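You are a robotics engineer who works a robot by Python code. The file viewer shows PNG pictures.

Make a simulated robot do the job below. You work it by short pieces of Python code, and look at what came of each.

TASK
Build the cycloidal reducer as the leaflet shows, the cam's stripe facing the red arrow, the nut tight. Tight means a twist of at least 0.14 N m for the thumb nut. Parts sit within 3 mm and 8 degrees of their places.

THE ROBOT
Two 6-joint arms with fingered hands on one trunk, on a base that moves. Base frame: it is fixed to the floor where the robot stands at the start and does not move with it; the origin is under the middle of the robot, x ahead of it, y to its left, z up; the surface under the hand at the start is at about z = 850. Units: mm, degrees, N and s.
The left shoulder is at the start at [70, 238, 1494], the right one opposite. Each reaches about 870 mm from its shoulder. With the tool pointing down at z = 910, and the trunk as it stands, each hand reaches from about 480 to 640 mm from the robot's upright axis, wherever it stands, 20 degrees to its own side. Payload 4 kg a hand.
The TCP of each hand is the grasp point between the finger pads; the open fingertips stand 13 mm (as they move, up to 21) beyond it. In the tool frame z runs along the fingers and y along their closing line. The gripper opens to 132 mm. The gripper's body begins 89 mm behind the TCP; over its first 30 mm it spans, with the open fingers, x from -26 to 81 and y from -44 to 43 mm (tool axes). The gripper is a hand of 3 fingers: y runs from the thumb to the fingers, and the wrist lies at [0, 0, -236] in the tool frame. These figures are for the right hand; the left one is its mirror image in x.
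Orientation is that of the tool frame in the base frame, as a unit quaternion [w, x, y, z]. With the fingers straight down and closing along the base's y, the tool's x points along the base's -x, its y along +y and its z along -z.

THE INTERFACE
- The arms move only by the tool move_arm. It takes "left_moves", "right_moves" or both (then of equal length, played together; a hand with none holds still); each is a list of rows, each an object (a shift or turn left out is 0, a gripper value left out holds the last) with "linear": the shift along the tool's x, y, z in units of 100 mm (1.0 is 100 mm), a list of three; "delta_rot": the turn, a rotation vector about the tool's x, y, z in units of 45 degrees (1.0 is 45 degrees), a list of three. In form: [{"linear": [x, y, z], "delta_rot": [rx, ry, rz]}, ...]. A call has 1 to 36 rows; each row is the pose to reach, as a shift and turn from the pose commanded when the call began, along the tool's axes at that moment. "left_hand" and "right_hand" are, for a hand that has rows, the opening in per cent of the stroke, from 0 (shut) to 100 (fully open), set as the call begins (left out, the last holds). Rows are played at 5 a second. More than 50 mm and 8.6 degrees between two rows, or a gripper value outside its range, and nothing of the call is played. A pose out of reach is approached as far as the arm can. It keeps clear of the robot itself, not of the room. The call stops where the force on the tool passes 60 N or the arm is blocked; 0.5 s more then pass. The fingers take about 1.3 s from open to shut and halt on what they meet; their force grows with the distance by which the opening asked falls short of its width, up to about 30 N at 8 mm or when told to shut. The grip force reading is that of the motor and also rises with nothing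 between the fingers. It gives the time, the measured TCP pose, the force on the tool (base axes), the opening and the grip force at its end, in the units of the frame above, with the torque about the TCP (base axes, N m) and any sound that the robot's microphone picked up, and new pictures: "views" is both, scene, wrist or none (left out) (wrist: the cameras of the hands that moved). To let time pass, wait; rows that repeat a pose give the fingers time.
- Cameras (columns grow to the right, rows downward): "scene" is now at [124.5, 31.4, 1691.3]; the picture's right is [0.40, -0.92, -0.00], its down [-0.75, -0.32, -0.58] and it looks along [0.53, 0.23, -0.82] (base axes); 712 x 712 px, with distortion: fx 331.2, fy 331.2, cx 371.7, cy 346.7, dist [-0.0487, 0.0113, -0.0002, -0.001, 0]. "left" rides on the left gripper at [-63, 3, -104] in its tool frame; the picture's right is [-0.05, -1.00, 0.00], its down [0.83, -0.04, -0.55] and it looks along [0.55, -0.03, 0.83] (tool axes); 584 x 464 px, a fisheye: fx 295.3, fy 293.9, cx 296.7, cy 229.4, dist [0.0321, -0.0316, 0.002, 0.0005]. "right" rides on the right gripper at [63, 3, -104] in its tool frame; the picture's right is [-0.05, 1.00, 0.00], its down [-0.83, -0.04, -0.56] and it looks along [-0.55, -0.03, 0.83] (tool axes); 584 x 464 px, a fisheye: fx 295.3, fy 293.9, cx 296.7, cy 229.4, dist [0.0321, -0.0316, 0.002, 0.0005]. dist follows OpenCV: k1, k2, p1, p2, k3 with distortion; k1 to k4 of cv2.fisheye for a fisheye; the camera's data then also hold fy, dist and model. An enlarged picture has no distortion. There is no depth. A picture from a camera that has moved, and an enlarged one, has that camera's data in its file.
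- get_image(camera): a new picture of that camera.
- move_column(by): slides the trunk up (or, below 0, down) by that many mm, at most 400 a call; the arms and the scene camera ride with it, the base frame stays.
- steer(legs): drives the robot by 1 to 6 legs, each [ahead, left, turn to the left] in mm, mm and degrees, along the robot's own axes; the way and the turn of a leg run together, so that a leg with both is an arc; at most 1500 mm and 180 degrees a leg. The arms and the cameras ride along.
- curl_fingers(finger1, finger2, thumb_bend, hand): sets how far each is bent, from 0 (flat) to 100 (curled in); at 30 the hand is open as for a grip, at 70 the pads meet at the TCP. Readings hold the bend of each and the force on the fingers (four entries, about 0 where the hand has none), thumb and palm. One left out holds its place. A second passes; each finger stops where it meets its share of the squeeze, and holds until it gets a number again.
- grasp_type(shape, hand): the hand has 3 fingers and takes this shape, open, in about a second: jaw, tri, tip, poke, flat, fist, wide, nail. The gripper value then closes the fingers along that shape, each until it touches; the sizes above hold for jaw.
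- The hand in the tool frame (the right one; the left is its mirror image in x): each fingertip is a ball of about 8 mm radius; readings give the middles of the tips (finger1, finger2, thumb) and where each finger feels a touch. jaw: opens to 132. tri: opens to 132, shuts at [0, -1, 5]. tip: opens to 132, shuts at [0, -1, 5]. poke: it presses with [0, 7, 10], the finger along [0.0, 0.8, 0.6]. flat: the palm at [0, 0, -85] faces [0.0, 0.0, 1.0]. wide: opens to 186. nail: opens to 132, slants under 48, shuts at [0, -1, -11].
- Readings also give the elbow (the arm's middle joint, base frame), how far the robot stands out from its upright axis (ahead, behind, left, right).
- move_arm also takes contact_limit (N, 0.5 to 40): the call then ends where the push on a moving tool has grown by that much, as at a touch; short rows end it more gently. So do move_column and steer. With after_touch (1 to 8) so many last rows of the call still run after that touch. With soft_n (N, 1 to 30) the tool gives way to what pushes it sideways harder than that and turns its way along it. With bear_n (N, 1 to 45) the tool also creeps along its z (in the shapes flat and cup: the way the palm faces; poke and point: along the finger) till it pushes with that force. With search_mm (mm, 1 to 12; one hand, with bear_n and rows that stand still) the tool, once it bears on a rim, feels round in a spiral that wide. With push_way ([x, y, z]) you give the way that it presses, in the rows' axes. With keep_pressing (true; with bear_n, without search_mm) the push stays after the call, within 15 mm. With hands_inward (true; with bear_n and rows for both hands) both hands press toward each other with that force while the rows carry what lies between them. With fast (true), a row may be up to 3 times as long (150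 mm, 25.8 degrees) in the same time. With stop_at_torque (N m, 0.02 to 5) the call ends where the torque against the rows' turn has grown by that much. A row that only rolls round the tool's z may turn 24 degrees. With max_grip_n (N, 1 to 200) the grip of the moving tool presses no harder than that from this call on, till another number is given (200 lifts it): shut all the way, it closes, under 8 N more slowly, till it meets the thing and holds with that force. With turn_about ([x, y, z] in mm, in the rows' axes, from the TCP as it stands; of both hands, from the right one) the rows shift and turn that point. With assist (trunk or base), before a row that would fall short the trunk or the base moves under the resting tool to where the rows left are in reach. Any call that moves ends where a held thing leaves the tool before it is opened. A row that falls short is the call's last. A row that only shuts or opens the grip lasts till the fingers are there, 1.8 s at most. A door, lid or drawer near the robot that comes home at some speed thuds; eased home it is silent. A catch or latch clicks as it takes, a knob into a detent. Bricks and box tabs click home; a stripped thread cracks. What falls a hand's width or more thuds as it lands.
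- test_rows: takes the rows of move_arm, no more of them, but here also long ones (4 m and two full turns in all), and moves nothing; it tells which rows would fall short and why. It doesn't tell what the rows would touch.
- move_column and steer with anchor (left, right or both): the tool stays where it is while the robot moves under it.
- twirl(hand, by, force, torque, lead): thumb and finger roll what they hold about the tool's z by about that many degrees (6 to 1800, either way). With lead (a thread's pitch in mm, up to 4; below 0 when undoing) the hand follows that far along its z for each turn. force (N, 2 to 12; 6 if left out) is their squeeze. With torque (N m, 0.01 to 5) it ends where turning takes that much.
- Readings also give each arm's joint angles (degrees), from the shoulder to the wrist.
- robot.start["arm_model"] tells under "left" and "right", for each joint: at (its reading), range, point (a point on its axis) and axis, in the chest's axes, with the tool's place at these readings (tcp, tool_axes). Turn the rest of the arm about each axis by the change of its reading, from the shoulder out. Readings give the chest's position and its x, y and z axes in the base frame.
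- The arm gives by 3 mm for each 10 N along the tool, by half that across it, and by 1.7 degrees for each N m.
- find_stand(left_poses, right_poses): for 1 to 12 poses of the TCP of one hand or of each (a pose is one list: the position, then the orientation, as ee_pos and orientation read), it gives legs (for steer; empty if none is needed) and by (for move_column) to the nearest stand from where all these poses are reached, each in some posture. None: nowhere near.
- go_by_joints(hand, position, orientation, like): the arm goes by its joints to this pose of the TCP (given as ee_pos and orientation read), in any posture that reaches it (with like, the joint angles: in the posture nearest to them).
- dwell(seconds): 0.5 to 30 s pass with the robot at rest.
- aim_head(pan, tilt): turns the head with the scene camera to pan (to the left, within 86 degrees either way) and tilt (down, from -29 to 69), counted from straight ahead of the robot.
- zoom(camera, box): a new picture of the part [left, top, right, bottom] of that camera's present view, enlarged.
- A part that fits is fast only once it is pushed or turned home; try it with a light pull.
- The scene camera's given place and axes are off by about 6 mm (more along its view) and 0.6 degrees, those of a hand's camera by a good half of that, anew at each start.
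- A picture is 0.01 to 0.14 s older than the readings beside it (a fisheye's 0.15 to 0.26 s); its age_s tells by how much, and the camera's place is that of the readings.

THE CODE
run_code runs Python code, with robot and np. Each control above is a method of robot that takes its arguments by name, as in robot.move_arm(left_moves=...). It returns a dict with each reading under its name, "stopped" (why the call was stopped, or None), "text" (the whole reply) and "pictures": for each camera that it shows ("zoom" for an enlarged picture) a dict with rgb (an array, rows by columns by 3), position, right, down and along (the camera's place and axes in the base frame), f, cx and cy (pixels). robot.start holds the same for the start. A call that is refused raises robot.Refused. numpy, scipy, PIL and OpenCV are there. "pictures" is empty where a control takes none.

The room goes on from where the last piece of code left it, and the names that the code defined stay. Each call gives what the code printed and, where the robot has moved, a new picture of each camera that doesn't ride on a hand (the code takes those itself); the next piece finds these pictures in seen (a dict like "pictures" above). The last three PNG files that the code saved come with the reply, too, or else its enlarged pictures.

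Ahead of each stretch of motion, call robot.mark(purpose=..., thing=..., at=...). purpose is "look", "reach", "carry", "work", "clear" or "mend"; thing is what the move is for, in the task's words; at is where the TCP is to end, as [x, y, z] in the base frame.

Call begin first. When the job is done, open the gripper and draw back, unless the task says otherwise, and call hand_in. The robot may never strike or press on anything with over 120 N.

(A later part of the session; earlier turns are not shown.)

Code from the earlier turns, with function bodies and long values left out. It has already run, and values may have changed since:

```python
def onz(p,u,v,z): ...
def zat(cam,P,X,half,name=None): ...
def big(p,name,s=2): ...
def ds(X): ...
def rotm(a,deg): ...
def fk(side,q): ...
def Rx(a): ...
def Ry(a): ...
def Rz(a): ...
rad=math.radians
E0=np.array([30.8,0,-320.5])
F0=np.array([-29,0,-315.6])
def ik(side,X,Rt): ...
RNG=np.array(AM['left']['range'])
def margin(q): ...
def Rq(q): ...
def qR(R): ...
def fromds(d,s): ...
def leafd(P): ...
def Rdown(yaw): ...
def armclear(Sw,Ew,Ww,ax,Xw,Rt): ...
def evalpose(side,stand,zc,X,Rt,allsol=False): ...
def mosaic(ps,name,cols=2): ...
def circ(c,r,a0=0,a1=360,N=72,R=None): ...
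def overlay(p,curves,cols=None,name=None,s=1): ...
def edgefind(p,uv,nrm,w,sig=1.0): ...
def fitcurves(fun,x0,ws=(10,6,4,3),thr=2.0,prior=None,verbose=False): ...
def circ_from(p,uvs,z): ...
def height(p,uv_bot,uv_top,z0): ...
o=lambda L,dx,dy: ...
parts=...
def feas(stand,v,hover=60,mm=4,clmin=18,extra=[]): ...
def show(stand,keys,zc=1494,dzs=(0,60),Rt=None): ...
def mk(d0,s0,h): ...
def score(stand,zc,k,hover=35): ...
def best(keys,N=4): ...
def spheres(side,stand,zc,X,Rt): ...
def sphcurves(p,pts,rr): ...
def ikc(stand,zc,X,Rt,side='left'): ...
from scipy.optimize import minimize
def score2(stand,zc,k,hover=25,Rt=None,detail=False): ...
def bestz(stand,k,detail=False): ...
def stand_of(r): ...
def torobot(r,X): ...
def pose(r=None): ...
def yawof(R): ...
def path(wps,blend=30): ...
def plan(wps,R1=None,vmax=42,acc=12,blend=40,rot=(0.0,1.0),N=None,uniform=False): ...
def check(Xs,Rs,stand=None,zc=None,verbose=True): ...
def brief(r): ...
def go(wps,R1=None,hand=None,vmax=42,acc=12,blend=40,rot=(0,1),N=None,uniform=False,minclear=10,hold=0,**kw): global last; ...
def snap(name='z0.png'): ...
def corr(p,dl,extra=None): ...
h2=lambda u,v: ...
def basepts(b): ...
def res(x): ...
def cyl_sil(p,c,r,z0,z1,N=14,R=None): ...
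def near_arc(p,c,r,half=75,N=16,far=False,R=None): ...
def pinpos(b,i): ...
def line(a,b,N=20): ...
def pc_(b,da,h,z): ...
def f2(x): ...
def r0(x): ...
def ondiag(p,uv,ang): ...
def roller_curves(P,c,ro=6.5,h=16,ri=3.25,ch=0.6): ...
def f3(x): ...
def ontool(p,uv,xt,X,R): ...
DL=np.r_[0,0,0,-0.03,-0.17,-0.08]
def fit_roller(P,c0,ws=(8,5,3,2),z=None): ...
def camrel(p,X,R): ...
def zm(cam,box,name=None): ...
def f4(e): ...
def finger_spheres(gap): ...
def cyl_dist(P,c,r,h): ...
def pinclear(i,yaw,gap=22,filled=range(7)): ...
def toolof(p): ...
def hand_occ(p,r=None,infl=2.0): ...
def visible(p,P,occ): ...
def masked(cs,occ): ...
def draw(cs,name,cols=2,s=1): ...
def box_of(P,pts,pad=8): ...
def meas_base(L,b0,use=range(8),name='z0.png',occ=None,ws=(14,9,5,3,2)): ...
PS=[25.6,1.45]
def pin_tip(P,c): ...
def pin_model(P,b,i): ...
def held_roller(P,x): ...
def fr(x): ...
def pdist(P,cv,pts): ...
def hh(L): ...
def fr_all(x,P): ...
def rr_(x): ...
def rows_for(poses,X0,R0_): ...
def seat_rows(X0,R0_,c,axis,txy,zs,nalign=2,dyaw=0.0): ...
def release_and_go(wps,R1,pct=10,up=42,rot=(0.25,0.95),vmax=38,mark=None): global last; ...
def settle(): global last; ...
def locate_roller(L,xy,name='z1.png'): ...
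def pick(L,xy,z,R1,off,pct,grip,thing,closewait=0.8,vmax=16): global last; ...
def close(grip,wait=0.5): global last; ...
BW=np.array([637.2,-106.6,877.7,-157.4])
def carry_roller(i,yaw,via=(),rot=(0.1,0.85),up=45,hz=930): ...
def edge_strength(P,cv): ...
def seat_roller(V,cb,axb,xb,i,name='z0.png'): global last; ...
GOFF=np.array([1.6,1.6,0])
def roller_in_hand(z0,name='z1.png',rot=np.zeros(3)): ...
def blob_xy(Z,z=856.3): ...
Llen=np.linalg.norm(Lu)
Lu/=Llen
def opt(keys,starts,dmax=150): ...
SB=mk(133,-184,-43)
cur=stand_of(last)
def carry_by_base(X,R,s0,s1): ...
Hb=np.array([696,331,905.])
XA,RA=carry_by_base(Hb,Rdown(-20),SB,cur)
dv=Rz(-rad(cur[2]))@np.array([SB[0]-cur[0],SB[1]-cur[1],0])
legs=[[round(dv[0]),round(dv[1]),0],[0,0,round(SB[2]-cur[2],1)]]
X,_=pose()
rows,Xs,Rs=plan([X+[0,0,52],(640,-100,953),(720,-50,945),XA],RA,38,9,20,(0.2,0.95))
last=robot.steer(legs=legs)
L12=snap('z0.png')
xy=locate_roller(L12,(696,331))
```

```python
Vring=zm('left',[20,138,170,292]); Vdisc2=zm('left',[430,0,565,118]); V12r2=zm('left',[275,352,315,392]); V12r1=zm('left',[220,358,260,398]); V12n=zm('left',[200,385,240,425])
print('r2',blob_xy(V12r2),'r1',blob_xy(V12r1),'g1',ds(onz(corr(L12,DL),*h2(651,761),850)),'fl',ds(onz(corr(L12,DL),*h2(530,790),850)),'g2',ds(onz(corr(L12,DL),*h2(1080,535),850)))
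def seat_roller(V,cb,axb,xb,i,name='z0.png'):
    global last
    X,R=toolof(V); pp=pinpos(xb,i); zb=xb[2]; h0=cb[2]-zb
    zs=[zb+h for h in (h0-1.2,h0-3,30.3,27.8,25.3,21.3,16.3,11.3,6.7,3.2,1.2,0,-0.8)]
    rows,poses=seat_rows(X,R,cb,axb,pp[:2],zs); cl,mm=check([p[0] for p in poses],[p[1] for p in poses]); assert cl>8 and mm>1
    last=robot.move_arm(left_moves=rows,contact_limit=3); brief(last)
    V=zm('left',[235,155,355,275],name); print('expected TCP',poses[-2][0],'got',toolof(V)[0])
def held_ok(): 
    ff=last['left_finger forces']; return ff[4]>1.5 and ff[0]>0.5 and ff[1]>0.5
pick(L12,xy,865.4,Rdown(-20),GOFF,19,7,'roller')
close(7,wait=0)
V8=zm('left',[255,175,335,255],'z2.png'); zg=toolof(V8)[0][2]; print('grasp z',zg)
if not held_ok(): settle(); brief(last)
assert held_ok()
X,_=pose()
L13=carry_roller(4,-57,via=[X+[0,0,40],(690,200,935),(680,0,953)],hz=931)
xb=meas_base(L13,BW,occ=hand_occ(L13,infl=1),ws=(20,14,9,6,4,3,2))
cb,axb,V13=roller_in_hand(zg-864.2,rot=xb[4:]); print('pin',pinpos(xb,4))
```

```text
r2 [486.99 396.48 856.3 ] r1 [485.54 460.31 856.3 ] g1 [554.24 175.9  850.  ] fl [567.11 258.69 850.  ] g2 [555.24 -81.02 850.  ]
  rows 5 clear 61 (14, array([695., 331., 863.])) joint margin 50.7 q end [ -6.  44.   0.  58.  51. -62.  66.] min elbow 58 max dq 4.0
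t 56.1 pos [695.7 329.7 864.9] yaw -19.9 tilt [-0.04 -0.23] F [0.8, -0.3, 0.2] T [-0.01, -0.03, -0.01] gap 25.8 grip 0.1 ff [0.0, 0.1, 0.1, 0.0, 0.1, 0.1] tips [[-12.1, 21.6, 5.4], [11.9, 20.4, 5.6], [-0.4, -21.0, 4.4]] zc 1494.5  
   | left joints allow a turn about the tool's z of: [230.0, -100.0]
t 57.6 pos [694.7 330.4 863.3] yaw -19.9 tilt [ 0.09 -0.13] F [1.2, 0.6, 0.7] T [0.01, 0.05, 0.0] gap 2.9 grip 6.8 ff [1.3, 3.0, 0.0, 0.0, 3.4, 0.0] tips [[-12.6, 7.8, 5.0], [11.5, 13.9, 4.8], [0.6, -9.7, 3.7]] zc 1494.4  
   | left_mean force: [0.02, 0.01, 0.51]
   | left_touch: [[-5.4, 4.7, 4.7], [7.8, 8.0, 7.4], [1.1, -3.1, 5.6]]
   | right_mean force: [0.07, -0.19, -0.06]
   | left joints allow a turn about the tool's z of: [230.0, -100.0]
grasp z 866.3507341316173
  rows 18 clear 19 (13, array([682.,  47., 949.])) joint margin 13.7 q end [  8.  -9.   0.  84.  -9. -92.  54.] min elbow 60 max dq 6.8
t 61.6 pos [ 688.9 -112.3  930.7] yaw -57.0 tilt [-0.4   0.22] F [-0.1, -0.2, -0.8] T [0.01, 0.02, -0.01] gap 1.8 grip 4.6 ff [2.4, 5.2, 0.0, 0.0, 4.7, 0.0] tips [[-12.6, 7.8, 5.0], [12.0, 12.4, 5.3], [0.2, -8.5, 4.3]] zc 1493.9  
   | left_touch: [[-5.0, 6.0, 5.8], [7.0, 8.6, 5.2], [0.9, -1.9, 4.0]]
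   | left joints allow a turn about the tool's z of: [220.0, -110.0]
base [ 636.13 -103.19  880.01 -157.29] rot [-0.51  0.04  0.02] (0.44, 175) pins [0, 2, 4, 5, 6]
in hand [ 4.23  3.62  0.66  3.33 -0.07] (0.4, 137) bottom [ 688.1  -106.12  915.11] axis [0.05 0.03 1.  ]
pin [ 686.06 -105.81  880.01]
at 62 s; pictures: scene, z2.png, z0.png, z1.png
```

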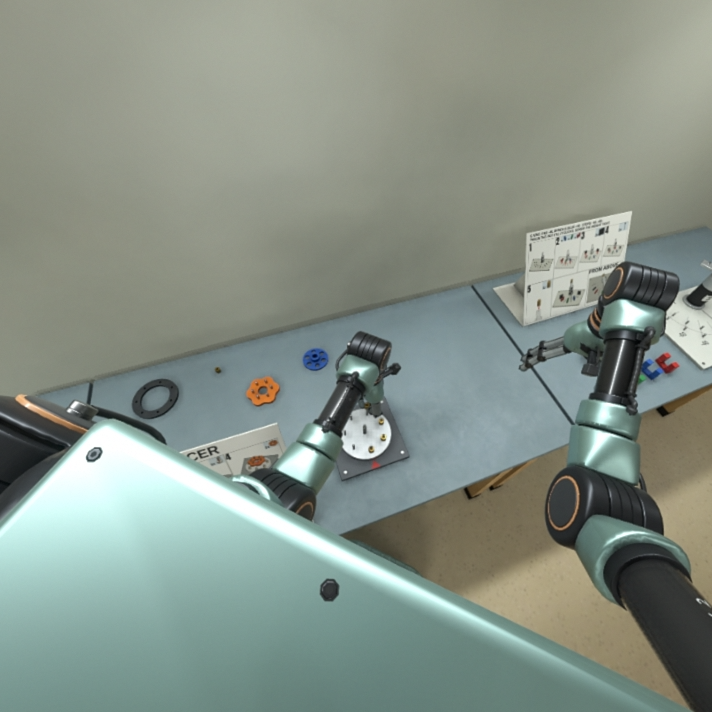

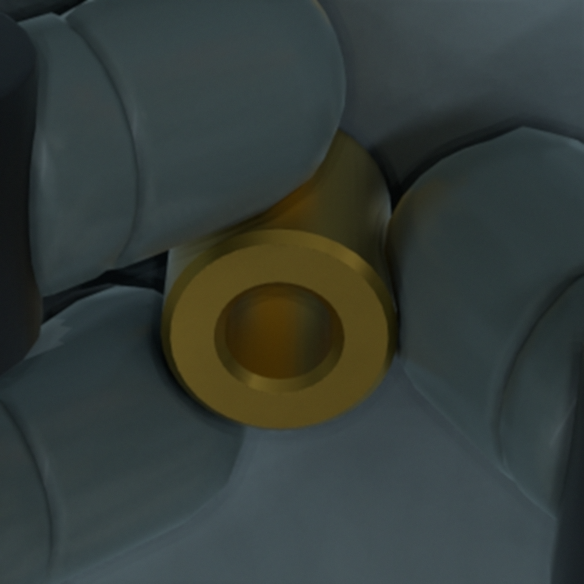

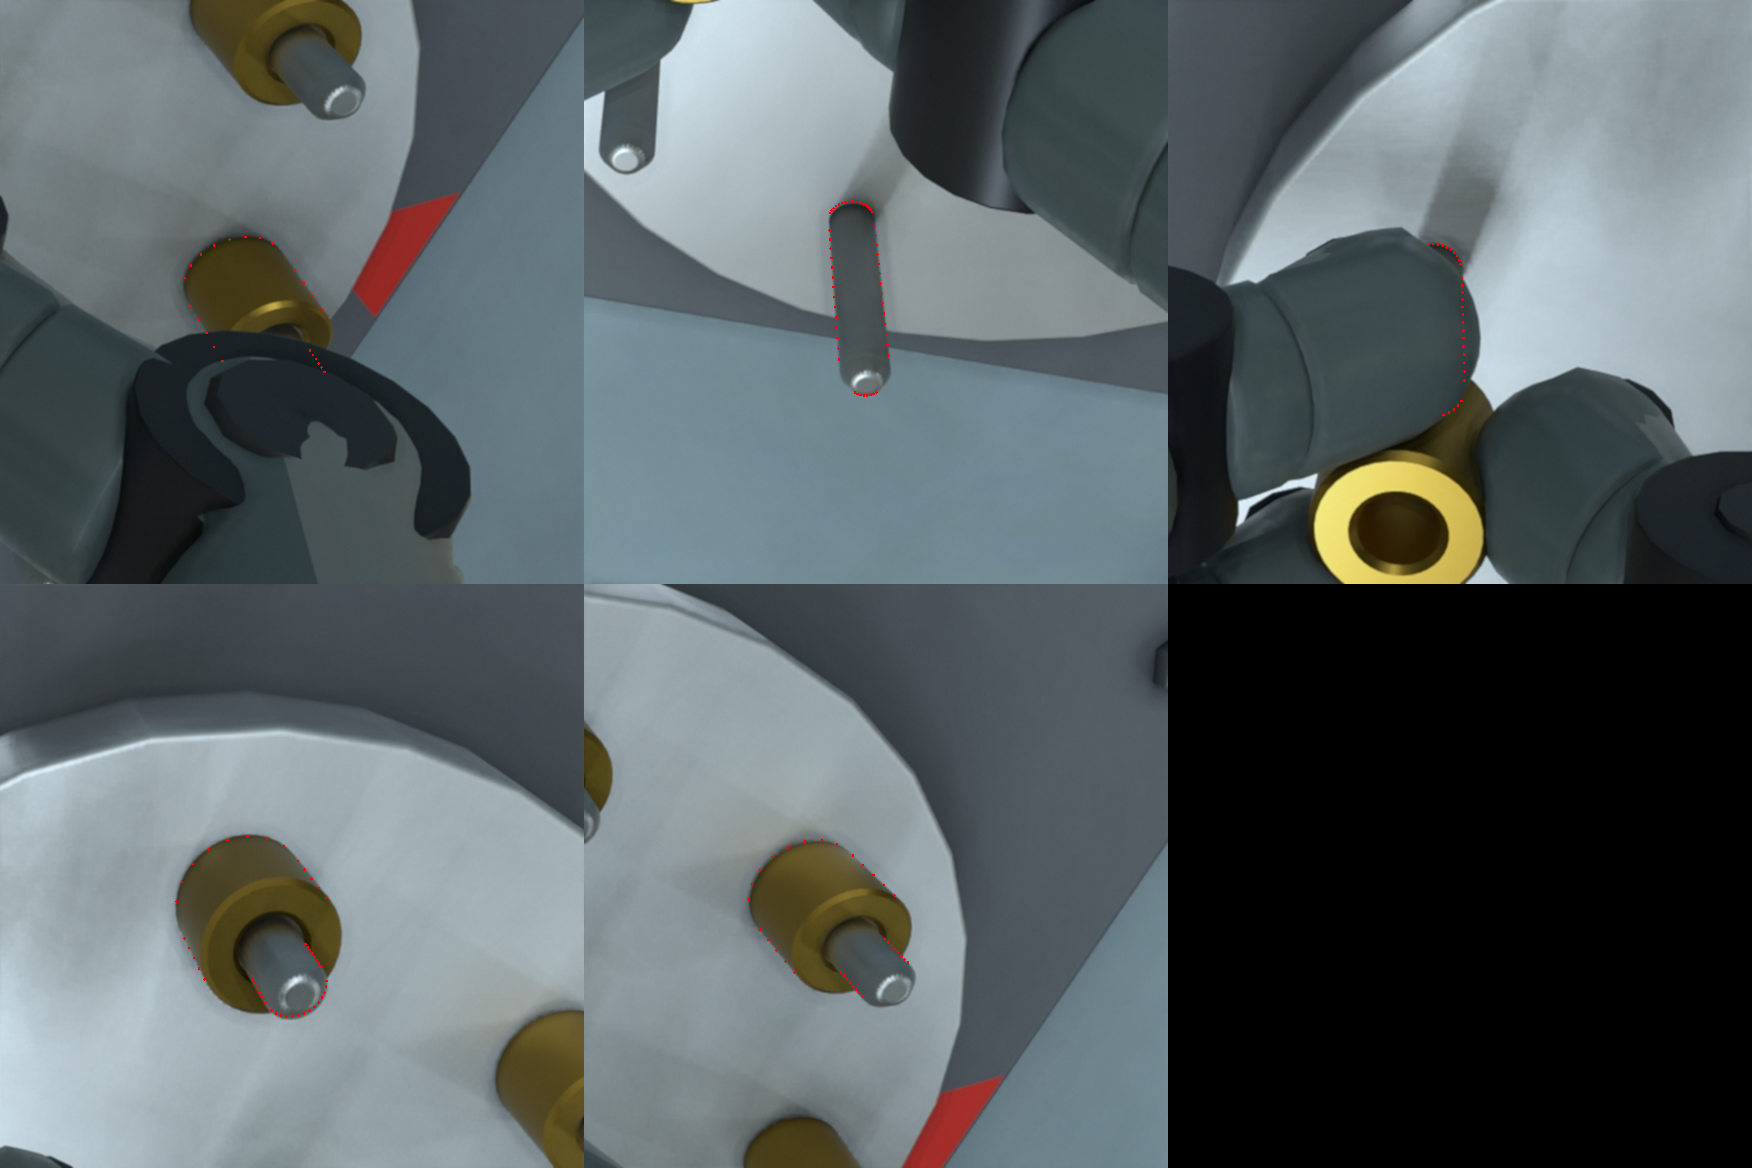

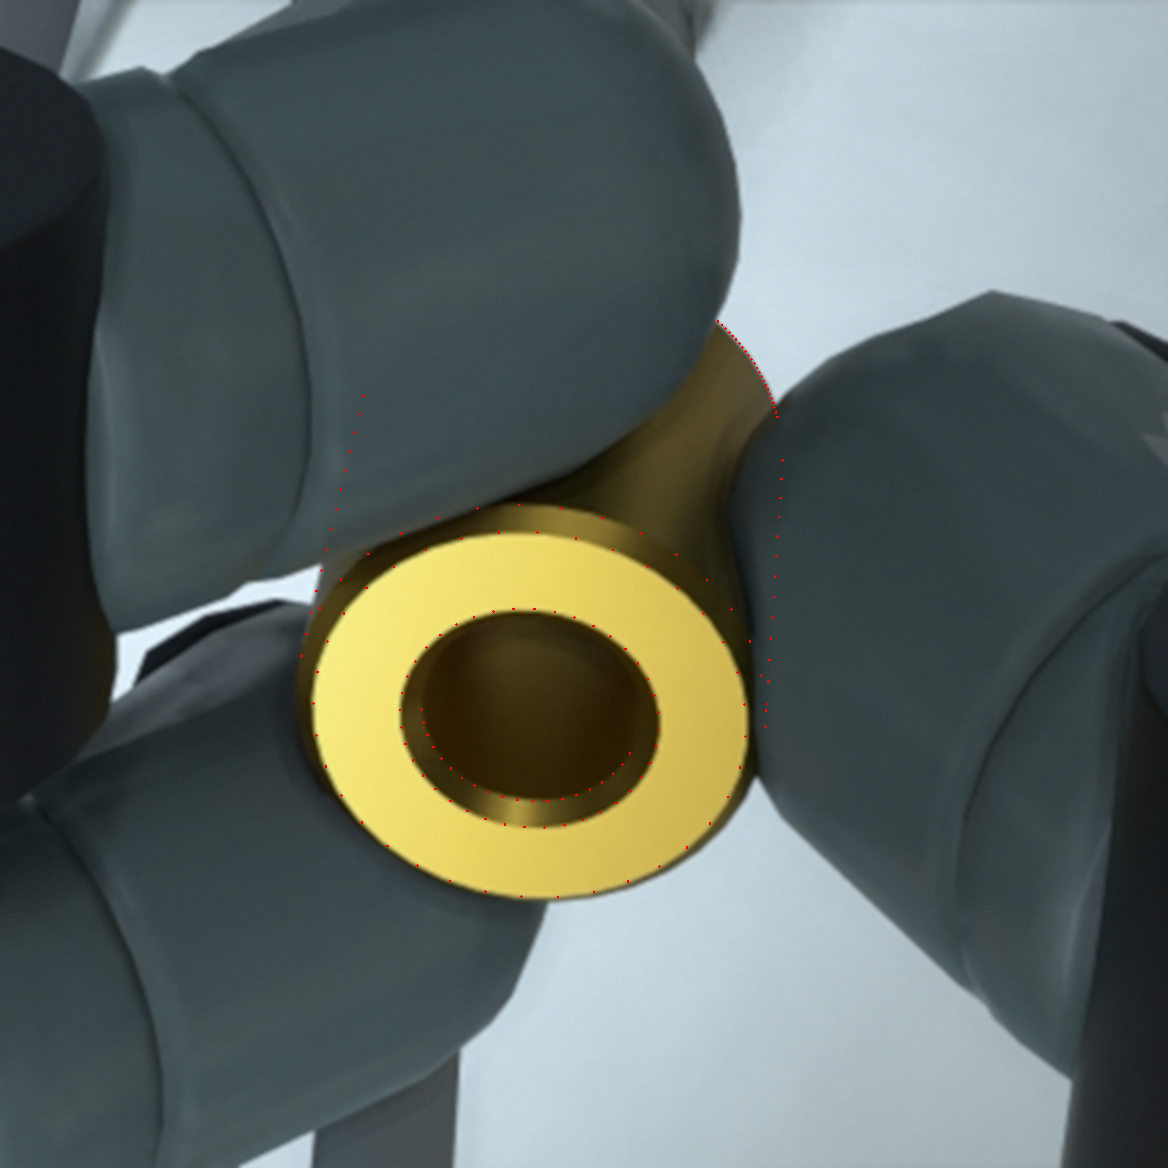

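```python
def meas_base(L,b0,use=range(8),name='z0.png',occ=None,ws=(20,14,9,6,4,3,2),rs=0.03):
    occ=hand_occ(L,infl=1) if occ is None else occ; Z={}
    for i in use:
        cs=masked(pin_model(L,b0,i),occ); pts=np.vstack([c[1][c[2]] for c in cs])
        if len(pts)<10: continue
        try: bx=box_of(corr(L,DL),pts,12)
        except Exception: continue
        cx_,cy_=(bx[0]+bx[2])/2,(bx[1]+bx[3])/2; hf=max(bx[2]-bx[0],bx[3]-bx[1],100)/2
        Z[i]=zm('left',[cx_-hf,cy_-hf,cx_+hf,cy_+hf])
    x=np.r_[b0[:4],0,0,0]
    for w_ in (ws[:3],ws[3:]):
        mk_={i:[m[2] for m in masked(pin_model(corr(Z[i],DL),x[:4],i),occ)] for i in Z}
        def f(x):
            out=[]
            for i in Z: out+=[(c[0],c[1],m) for c,m in zip(pin_model(corr(Z[i],DL,np.r_[0,0,0,x[4:7]]),x[:4],i),mk_[i])]
            return out
        x,q=fitcurves(f,x,ws=w_,prior=lambda x:np.repeat(x[4:7]/rs,9)/3)
    if name: draw(f(x),name,3)
    print('base',x[:4],'rot',x[4:],q,'pins',list(Z)); return x
for rs in (0.15,0.03,0.01):
    x_=meas_base(L13,xb[:4],occ=hand_occ(L13,infl=0),use=[2,3,5,6],rs=rs,name='z0.png'); c_,a_,_=roller_in_hand(1.0,rot=x_[4:],name=None); print('   shift',pinpos(x_,4)-c_)
```

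```text
base [ 635.98 -103.05  880.38 -157.29] rot [-0.58  0.05  0.03] (0.38, 176) pins [2, 3, 5, 6]
in hand [ 4.37  3.59  0.57  3.32 -0.04] (0.4, 137) bottom [ 687.99 -106.02  915.19] axis [0.05 0.03 1.  ]
   shift [ -2.07   0.35 -34.81]
base [ 636.92 -104.04  878.79 -157.31] rot [-0.02 -0.01 -0.01] (0.31, 174) pins [2, 3, 5, 6]
in hand [ 3.28  3.79  1.12  3.17 -0.62] (0.39, 137) bottom [ 688.87 -106.94  914.64] axis [0.05 0.04 1.  ]
   shift [ -2.02   0.27 -35.85]
base [ 636.92 -104.1   878.76 -157.31] rot [-0. -0. -0.] (0.34, 173) pins [2, 3, 5, 6]
in hand [ 3.25  3.76  1.14  3.17 -0.67] (0.37, 137) bottom [ 688.87 -106.99  914.61] axis [0.04 0.04 1.  ]
   shift [ -2.02   0.26 -35.85]
at 62 s; pictures: z0.png
```

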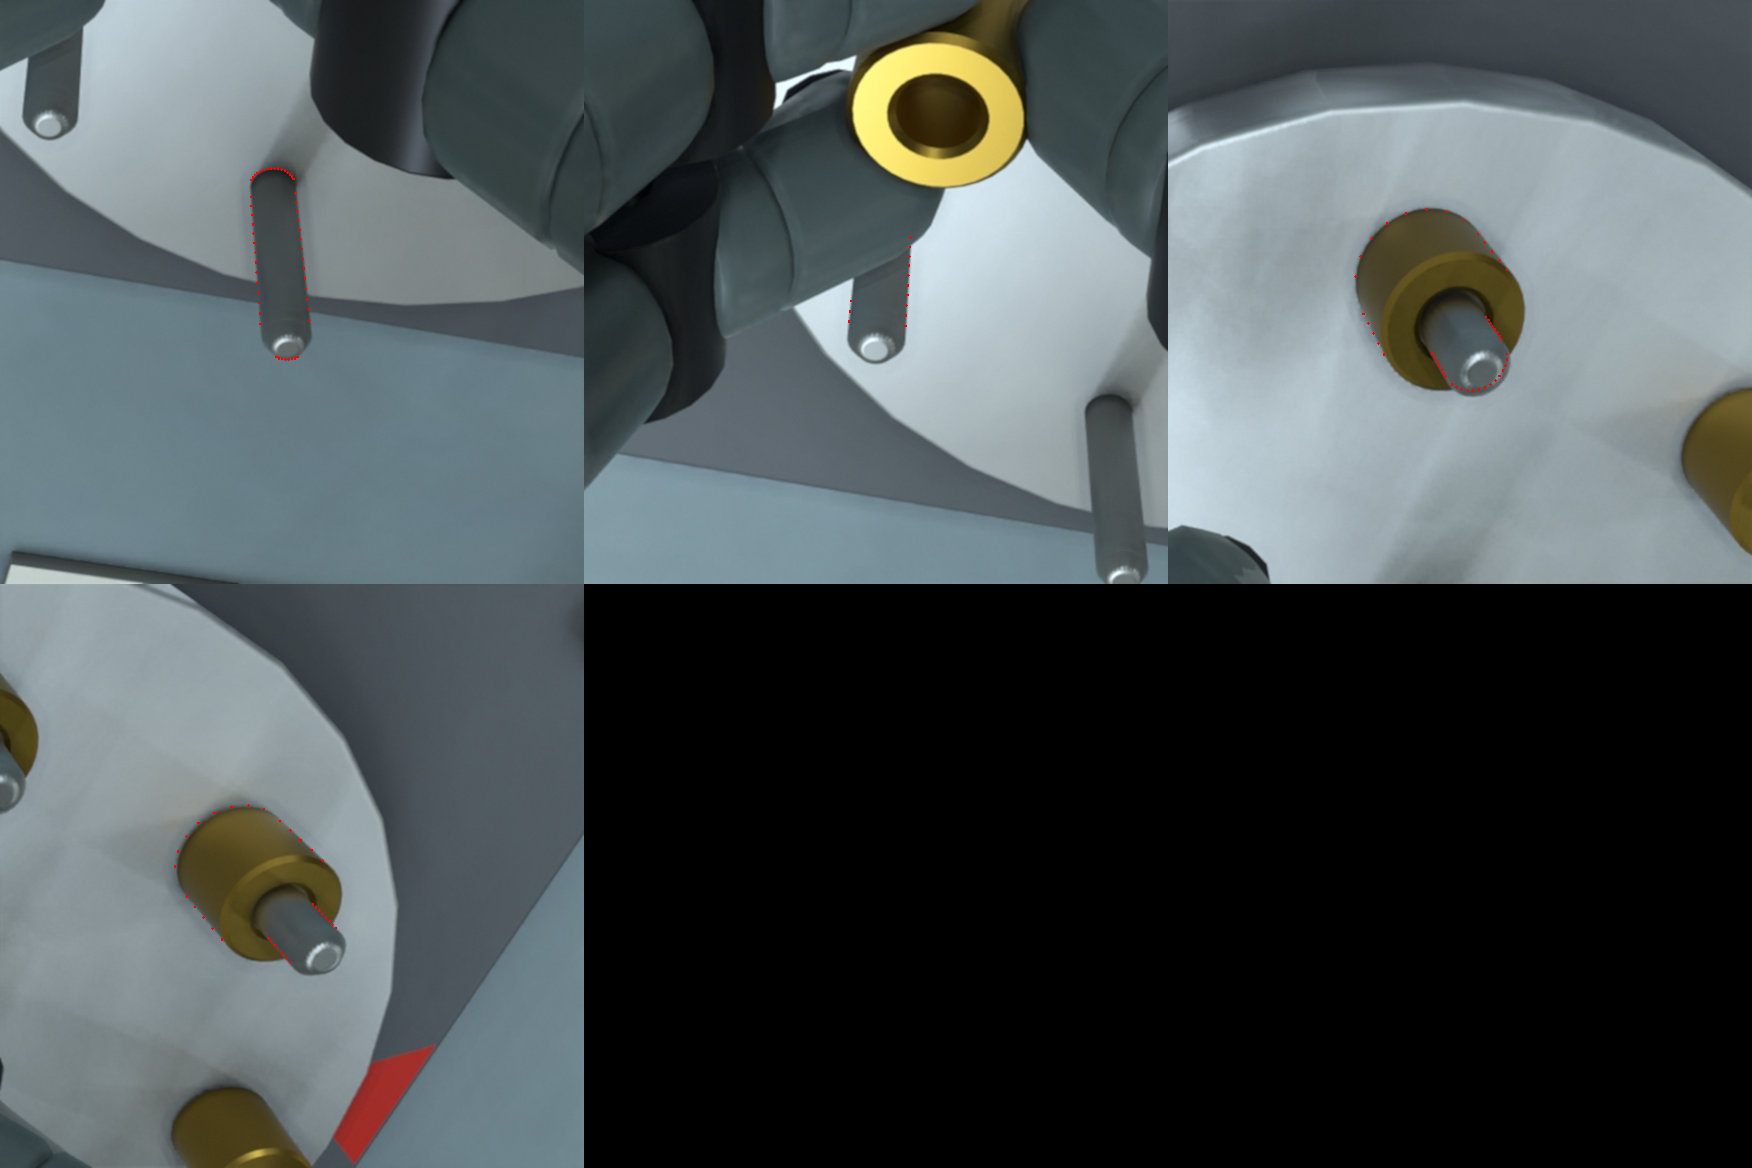

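```python
PS[0]=26.2
xb=meas_base(L13,x_[:4],occ=hand_occ(L13,infl=0),use=[2,3,5,6],name=None); cb,axb,V13=roller_in_hand(1.0,rot=xb[4:],name=None)
seat_roller(V13,cb,axb,xb,4)
BW=np.r_[xb[:2],878.2,xb[3]]
```

```text
base [ 636.84 -103.98  878.83 -157.31] rot [-0.04 -0.01 -0.01] (0.43, 174) pins [2, 3, 5, 6]
in hand [ 3.31  3.78  1.08  3.11 -0.68] (0.39, 137) bottom [ 688.88 -106.92  914.67] axis [0.04 0.04 1.  ]
  rows 13 clear 75 (13, array([ 685., -111.,  895.])) joint margin 11.7 q end [  7. -10.   0.  78. -13. -84.  56.] min elbow 78 max dq 2.5
t 63.2 pos [ 688.1 -113.   928.7] yaw -57.0 tilt [0.7  1.05] F [-0.8, 0.3, -0.4] T [-0.03, 0.02, -0.01] gap 1.8 grip 5.3 ff [2.3, 5.3, 0.0, 0.1, 4.6, 0.0] tips [[-12.6, 7.8, 5.0], [12.0, 12.4, 5.3], [0.2, -8.5, 4.3]] zc 1493.9  
   | left_touch: [[-4.5, 5.7, 4.8], [7.1, 7.9, 5.5], [0.9, -2.2, 4.4]]
   | left hand out of reach, approached as far as the arm can: row 2 (row 2: the arm would meet the robot's body; short by 3.0 mm and 2.0 degrees)
   | left joints allow a turn about the tool's z of: [220.0, -110.0]
expected TCP [ 685.37 -111.49  896.14] got [ 686.04 -110.53  931.05]
at 63 s; pictures: scene, z0.png
```

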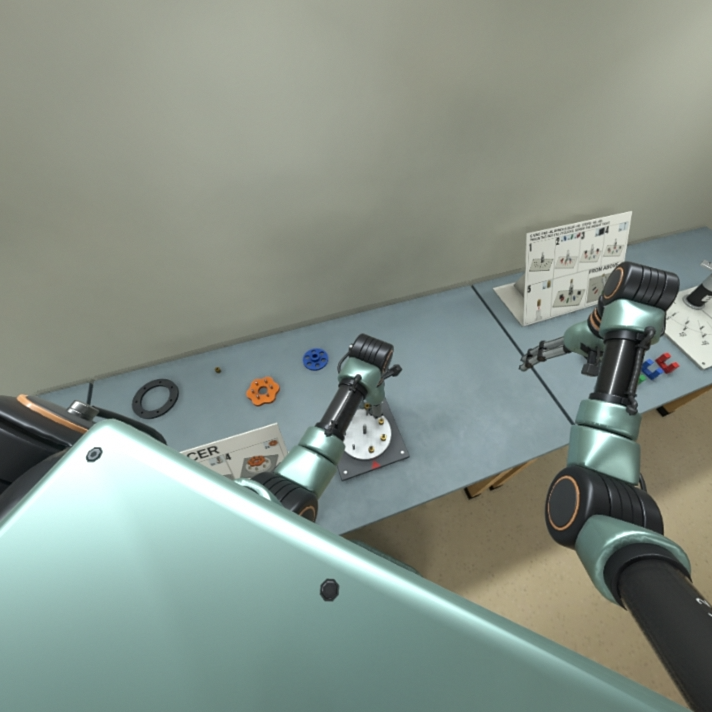

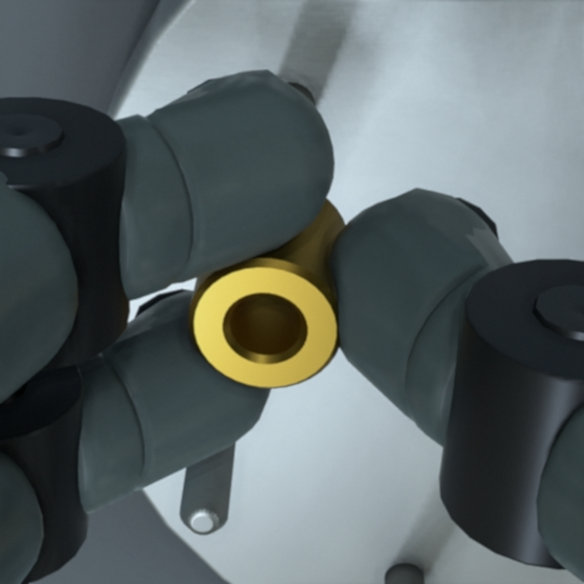

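```python
print(last['left_joint angles'],last['left_elbow'])
def test(poses):
    X,R=pose(); return robot.test_rows(left_moves=rows_for(poses,X,R))['text']
for nm,i,yaw in (('p4',4,-57),('p3',3,-10),('p2',2,-20),('p1',1,30),('c',7,0)):
    for z in (896,945):
        c=pinpos(BW,i) if i<7 else BW[:3]; Xt=np.r_[c[:2],z]; q=ikc(stand_of(last),1494,Xt,Rdown(yaw))[0]
        print(nm,z,np.round(q[:4],1),test([(Xt,Rdown(yaw))]).split('\n')[0][:230])
```

```text
[7.3, -9.8, 0.0, 84.9, -11.0, -91.9, 54.0] [388.9, 1.1, 1184.7]
p4 896 [ 7.9 -7.9  0.  77.7] every row is in reach
p4 945 [ 7.1 -9.   0.  87.5] every row is in reach
p3 896 [ 2.2 -3.8  0.  85.1] every row is in reach
p3 945 [ 1.7 -4.4  0.  94.5] every row is in reach
p2 896 [-5.6 -4.9  0.  93.3] every row is in reach
p2 945 [ -6.1  -5.8   0.  102.6] every row is in reach
p1 896 [-10.  -11.8   0.   96.5] left hand would fall short: row 1 (row 1: the arm would meet the robot's body; short by 98.0 mm and 80.0 degrees; no clear posture reaches the last pose from here; it does with the base -100.0 mm ahead and 0.0 to the left; it does
p1 945 [-10.7 -14.2   0.  105.8] left hand would fall short: row 1 (row 1: the arm would meet the robot's body; short by 98.0 mm and 83.0 degrees; no clear posture reaches the last pose from here; it does with the base -100.0 mm ahead and 0.0 to the left; it does
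c 896 [ -1.  -11.4   0.   87.4] left hand would fall short: row 1 (row 1: the arm would meet the robot's body; short by 55.0 mm and 52.0 degrees; no clear posture reaches the last pose from here; it does with the base -100.0 mm ahead and 0.0 to the left; it does
c 945 [ -1.6 -13.3   0.   96.8] left hand would fall short: row 1 (row 1: the arm would meet the robot's body; short by 52.0 mm and 54.0 degrees; no clear posture reaches the last pose from here; it does with the base -100.0 mm ahead and 0.0 to the left; it does
at 63 s; pictures: scene
```

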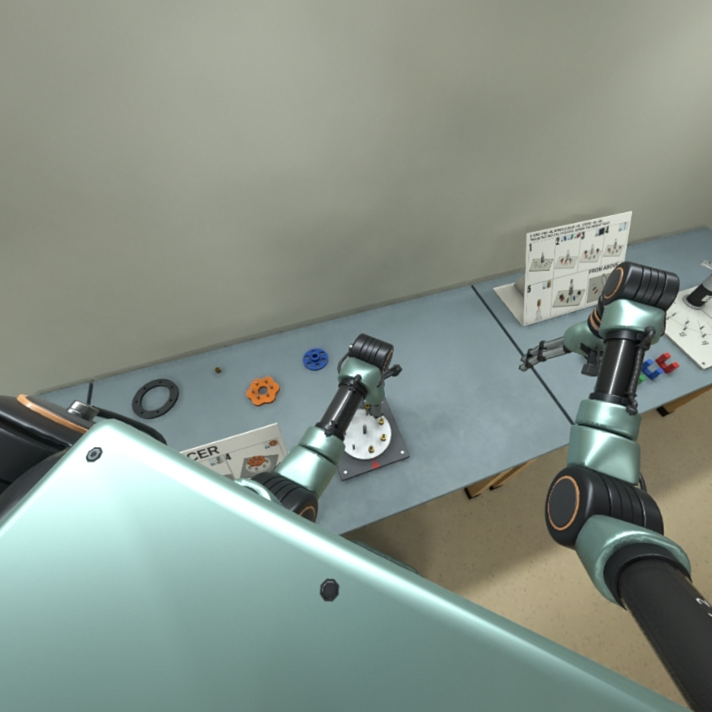

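```python
cur=stand_of(last); Cc=Rz(rad(cur[2])); cpw=np.array(last['chest position'])
def tcp_from(q1,q2,q4):
    R2=Ry(-rad(q1))@Rx(rad(q2)); W=np.array([65.7,237.6,0.6])+R2@(E0+Ry(-rad(q4))@F0); return Cc@W+cpw-[0,0,236.4]
for q1 in (-20,-10,0,8,20):
    lo,hi=-16,0
    for _ in range(5):
        m=(lo+hi)/2; ok='every row' in test([(tcp_from(q1,m,88),Rdown(-50))])
        if ok: hi=m
        else: lo=m
    print(q1,hi)
```

```text
-20 -9.0
-10 -9.5
0 -10.0
8 -9.5
20 -9.0
at 63 s; pictures: scene
```

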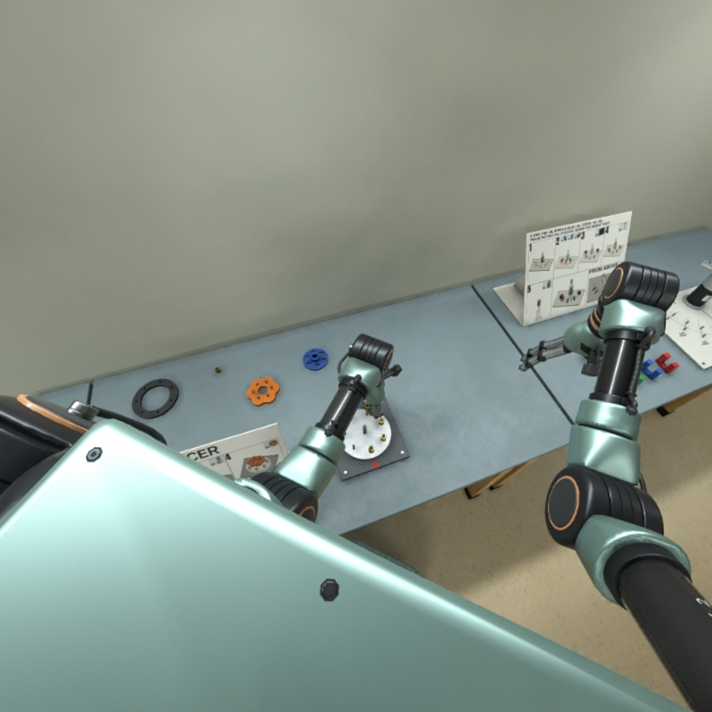

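```python
RNG[1,0]=-9.3
parts.update(base=(637,-104,895),ctr=(637,-104,895),r1=(485.5,460,866),r2=(487,396.5,866),a=(806,343,866),cam=(537,533,876),nut=(410,526,861),disc=(749,194,862),blue=(867,63,866),ring=(706,494,860))
Lo=np.array([377.5,-165,850.]); Lu=np.array([529-377.5,0,262.]); Llen=np.linalg.norm(Lu); Lu/=Llen
TILT={'r2':5,'r1':0,'nut':0}
def score2(stand,zc,k,hover=22,Rt=None,detail=False):
    Rt=Rdown(22)@Ry(rad(TILT.get(k,0))) if Rt is None else Rt
    if k=='ctr': Xs=[np.r_[BW[:2],z] for z in (895,965)]+[np.r_[pinpos(BW,i)[:2],z] for i in (1,2,3) for z in (895,945)]
    else: Xs=[np.array(parts[k],float),np.array(parts[k])+[0,0,hover]]
    sc=(999,)
    for X in Xs:
        r=ikc(stand,zc,X,Rt)
        if r is None: return (-100,'none') if detail else -100
        q,cl,i,_=r; m=margin(q); m[6]=999
        sc=min(sc,(cl,'cl%d'%i),(m.min()*6,'lim%d'%(m.argmin()+1)),((q[3]-24)*3,'str'),((82-q[1])*3,'q2'),((-q[5]-10)*3,'q6'))
    return (round(sc[0]),sc[1]) if detail else sc[0]
opt(['ctr','r1','r2','a','cam','disc','blue','ring','nut'],[(130,-220,-45),(100,-180,-48),(70,-140,-54),(150,-260,-42)],dmax=160)
```

```text
[ 115. -187.  -47.] {'ctr': (25, 'lim2', 1494), 'r1': (31, 'lim1', 1494), 'r2': (25, 'lim1', 1494), 'a': (27, 'cl17', 1380), 'cam': (28, 'str', 1470), 'disc': (40, 'cl15', 1494), 'blue': (25, 'str', 1440), 'ring': (28, 'q2', 1350), 'nut': (25, 'cl9', 1494)}
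[ 102. -166.  -47.] {'ctr': (26, 'cl12', 1494), 'r1': (37, 'cl9', 1494), 'r2': (36, 'cl9', 1494), 'a': (29, 'cl17', 1380), 'cam': (38, 'str', 1470), 'disc': (40, 'cl15', 1494), 'blue': (26, 'cl17', 1410), 'ring': (31, 'str', 1350), 'nut': (29, 'cl9', 1494)}
[  82. -127.  -52.] {'ctr': (20, 'cl12', 1494), 'r1': (23, 'lim1', 1494), 'r2': (30, 'lim1', 1494), 'a': (17, 'str', 1380), 'cam': (47, 'str', 1470), 'disc': (47, 'cl15', 1494), 'blue': (17, 'cl17', 1380), 'ring': (25, 'str', 1350), 'nut': (17, 'lim1', 1494)}
[ 115. -188.  -47.] {'ctr': (25, 'lim2', 1494), 'r1': (31, 'lim1', 1494), 'r2': (25, 'lim1', 1494), 'a': (27, 'cl17', 1380), 'cam': (28, 'str', 1470), 'disc': (40, 'cl15', 1494), 'blue': (25, 'str', 1440), 'ring': (28, 'q2', 1350), 'nut': (25, 'cl9', 1494)}
at 63 s; pictures: none, as the robot has not moved
```

```python
SB=mk(104,-170,-47.3); cur=stand_of(last)
print({k:bestz(SB,k,True) for k in ['ctr','r1','r2','a','cam','disc','blue','ring','nut']})
dv=Rz(-rad((cur[2]+SB[2])/2))@np.array([SB[0]-cur[0],SB[1]-cur[1],0]); legs=[[round(dv[0],1),round(dv[1],1),round(SB[2]-cur[2],1)]]; print(legs)
robot.mark(purpose='carry',thing='roller',at=[685.4,-111.5,896])
last=robot.steer(legs=legs,anchor='left'); brief(last); print(stand_of(last),SB,last['left_joint angles'])
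settle(); L13=snap(None)
xb=meas_base(L13,BW,occ=hand_occ(L13,infl=0),use=[0,2,3,5,6]); cb,axb,V13=roller_in_hand(1.0,rot=xb[4:]); print('pin',pinpos(xb,4))
```

```text
{'ctr': (26, 'cl12', 1494), 'r1': (36, 'lim1', 1494), 'r2': (36, 'lim1', 1494), 'a': (28, 'cl17', 1380), 'cam': (36, 'str', 1470), 'disc': (40, 'cl15', 1494), 'blue': (22, 'cl17', 1410), 'ring': (31, 'str', 1350), 'nut': (28, 'cl9', 1494)}
[[np.float64(-33.8), np.float64(-11.9), -4.7]]
t 64.7 pos [ 688.6 -113.   930.6] yaw -57.0 tilt [0.76 1.15] F [-0.7, 0.7, 0.0] T [0.01, -0.05, 0.04] gap 1.8 grip 4.5 ff [2.5, 5.3, 0.0, 0.1, 4.6, 0.0] tips [[-12.6, 7.8, 5.0], [12.0, 12.4, 5.3], [0.2, -8.5, 4.3]] zc 1494.1  
   | left_touch: [[-5.7, 5.1, 4.5], [7.3, 7.8, 5.4], [1.1, -1.3, 4.4]]
(159.3, -116.1, -24.9) (np.float64(160.87333270848376), np.float64(-117.62555344509747), -24.929927967267208) [10.4, -2.2, 0.0, 82.1, -3.5, -92.0, 58.1]
base [ 636.65 -104.75  877.47 -157.35] rot [-0.03 -0.01 -0.01] (0.42, 188) pins [0, 2, 3, 5, 6]
in hand [ 3.27  3.78  1.09  3.17 -0.54] (0.46, 137) bottom [ 687.9  -107.53  912.62] axis [0.03 0.02 1.  ]
pin [ 686.58 -107.43  877.47]
at 65 s; pictures: scene, z0.png, z1.png
```

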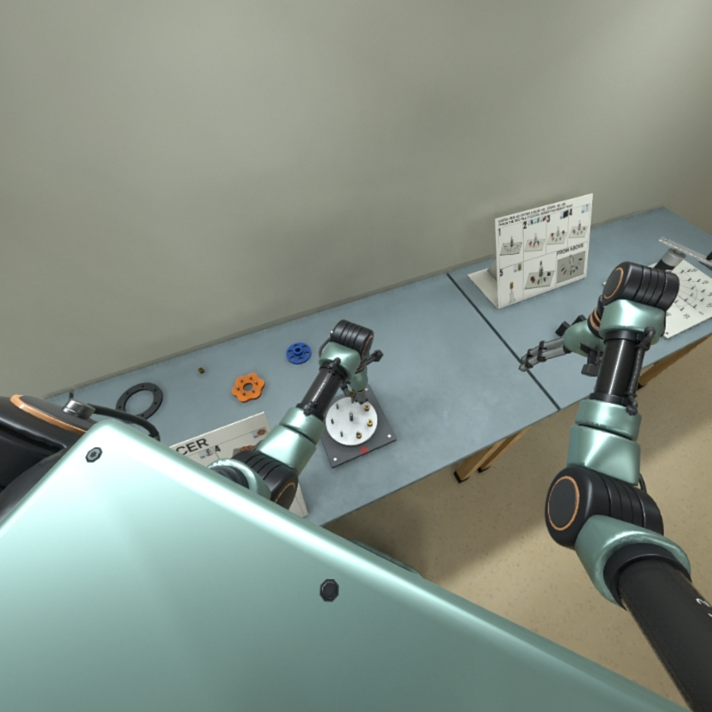

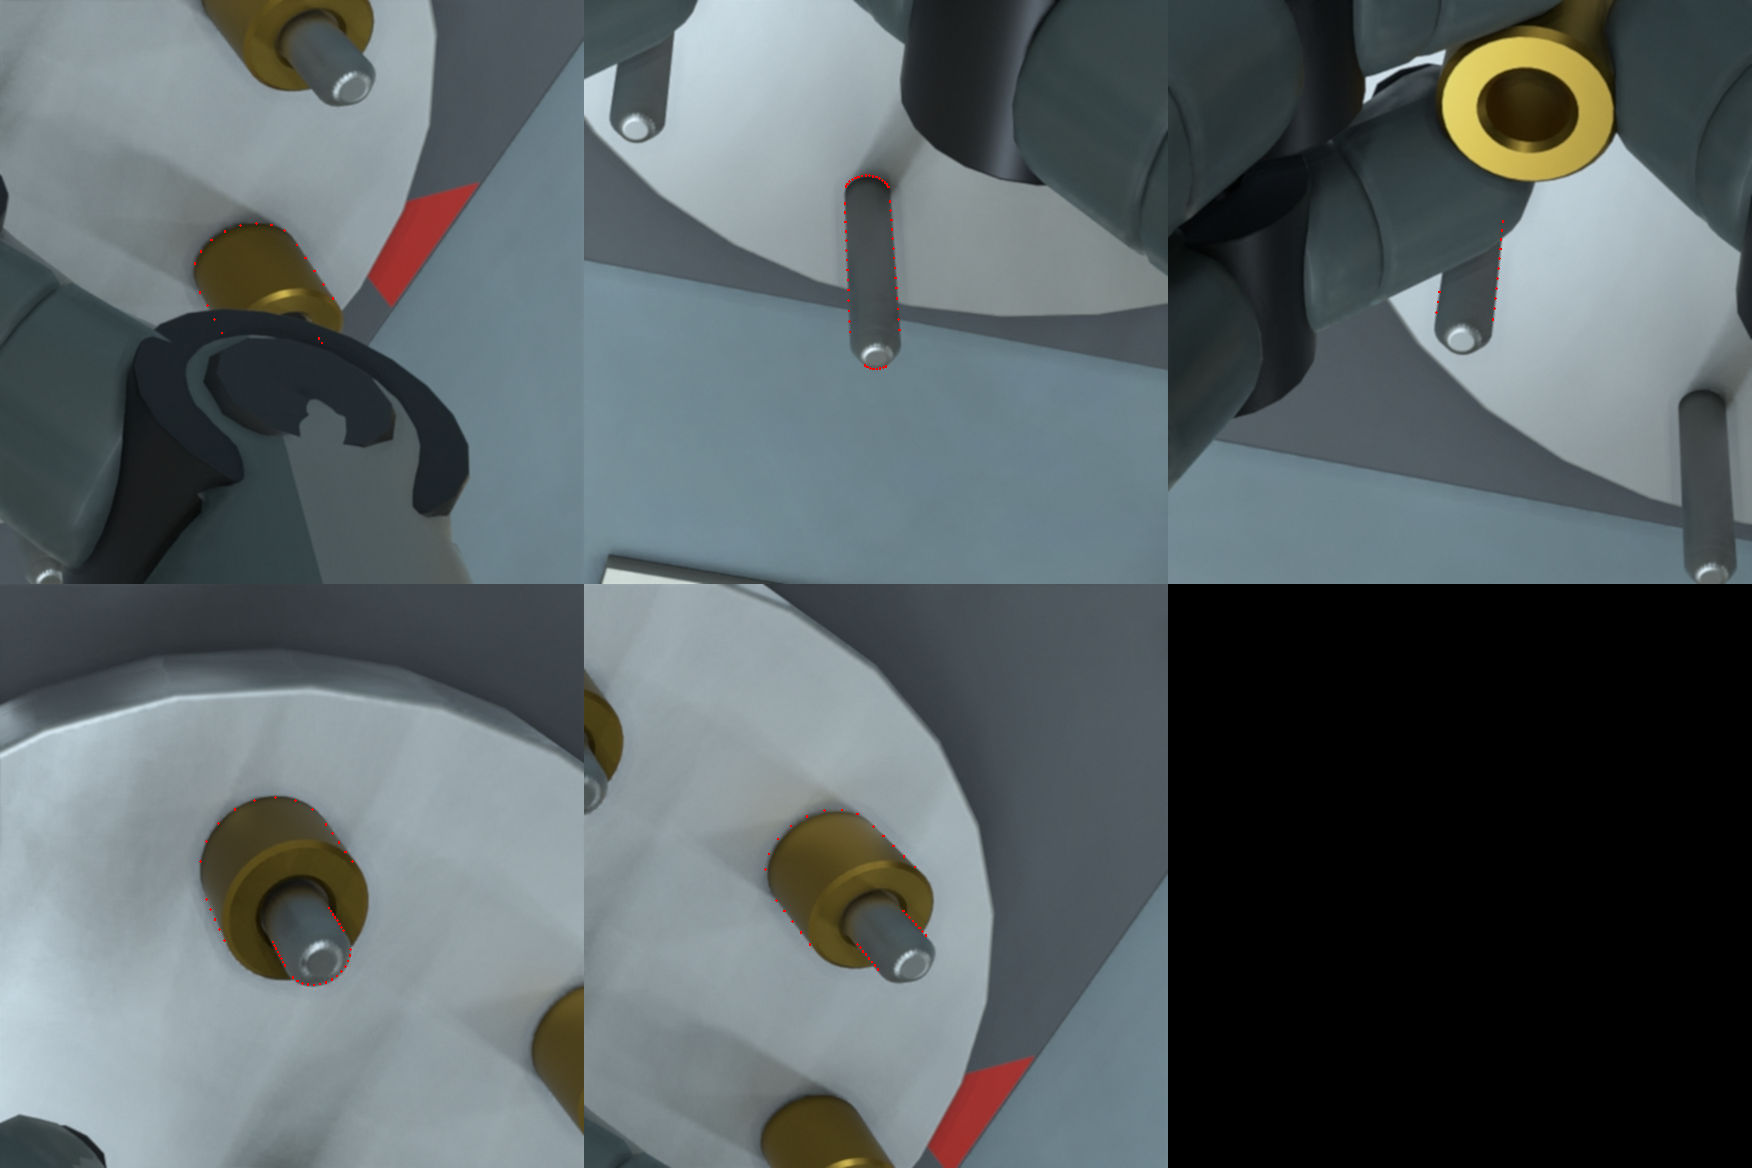

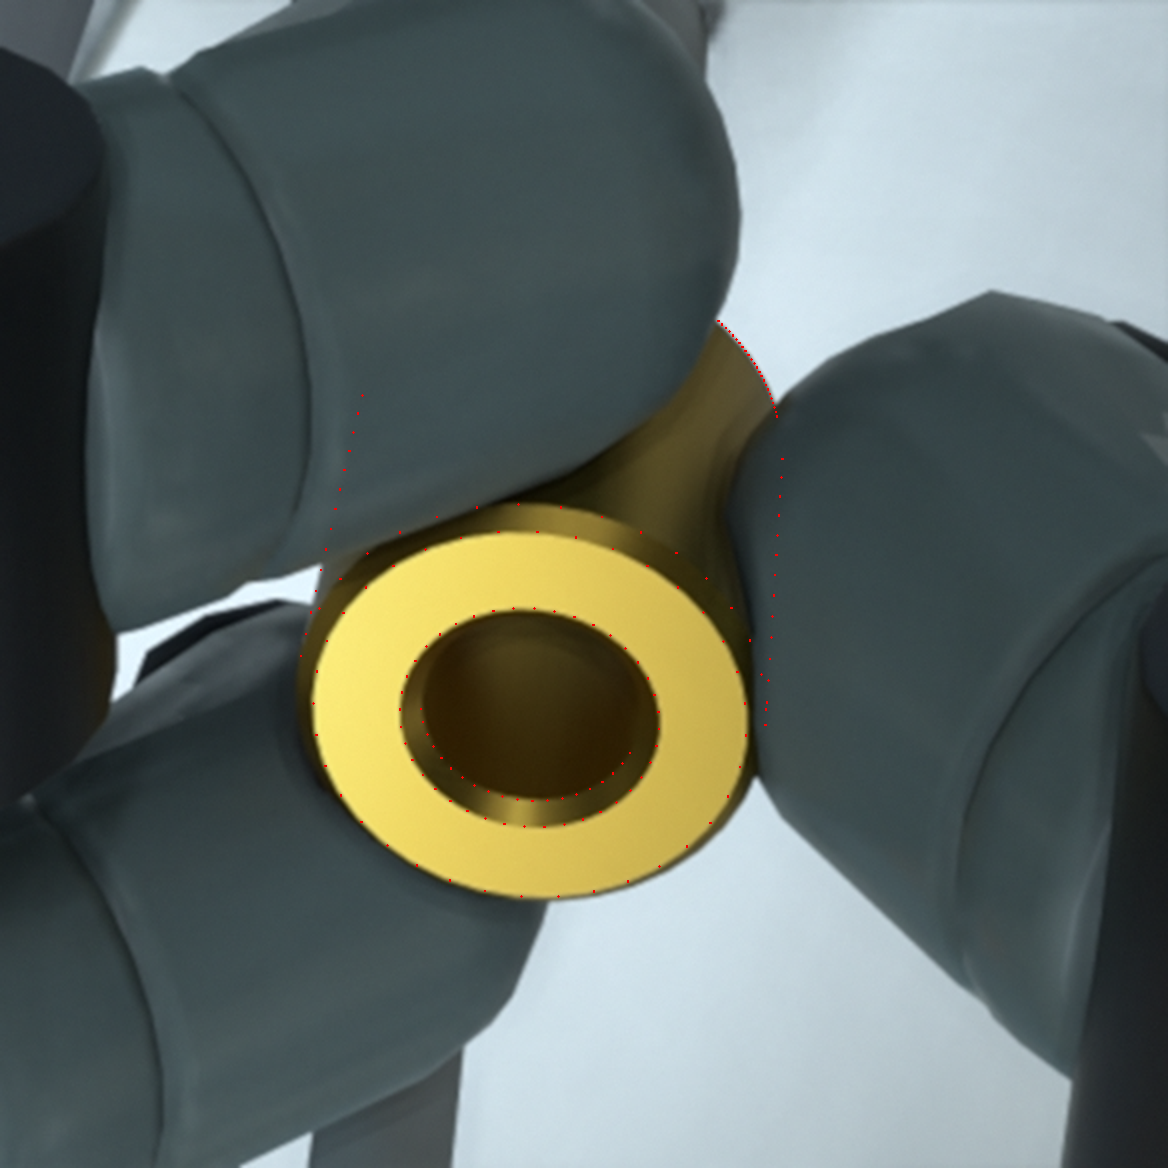

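```python
seat_roller(V13,cb,axb,xb,4)
BW=np.r_[xb[:2],877.8,xb[3]]
```

```text
rows 13 clear 64 (13, array([ 685., -112.,  894.])) joint margin 5.6 q end [ 11.  -3.   0.  74.  -6. -84.  59.] min elbow 74 max dq 1.4
t 68.5 pos [ 687.5 -112.4  895.3] yaw -57.0 tilt [2.53 2.02] F [-1.4, 0.6, 0.7] T [-0.01, 0.01, 0.03] gap 2.1 grip 5.9 ff [2.0, 6.7, 0.1, 0.0, 5.9, 0.1] tips [[-12.8, 6.9, 5.3], [11.9, 12.1, 5.0], [0.2, -8.5, 4.3]] zc 1494.9 STOP stopped in row 13 (left hand): the force on the tool changed by as much as was asked; the commanded pose now lies on the row's line, as far along as the tool got
   | left_touch: [[-5.3, 6.5, 4.6], [6.7, 7.6, 5.6], [1.0, -2.4, 6.1]]
   | left joints allow a turn about the tool's z of: [230.0, -110.0]
   | stopped in row 13 (left hand): the force on the tool changed by as much as was asked; the commanded pose now lies on the row's line, as far along as the tool got
expected TCP [ 685.15 -112.26  894.79] got [ 685.38 -112.44  894.36]
at 68 s; pictures: scene, z0.png
```

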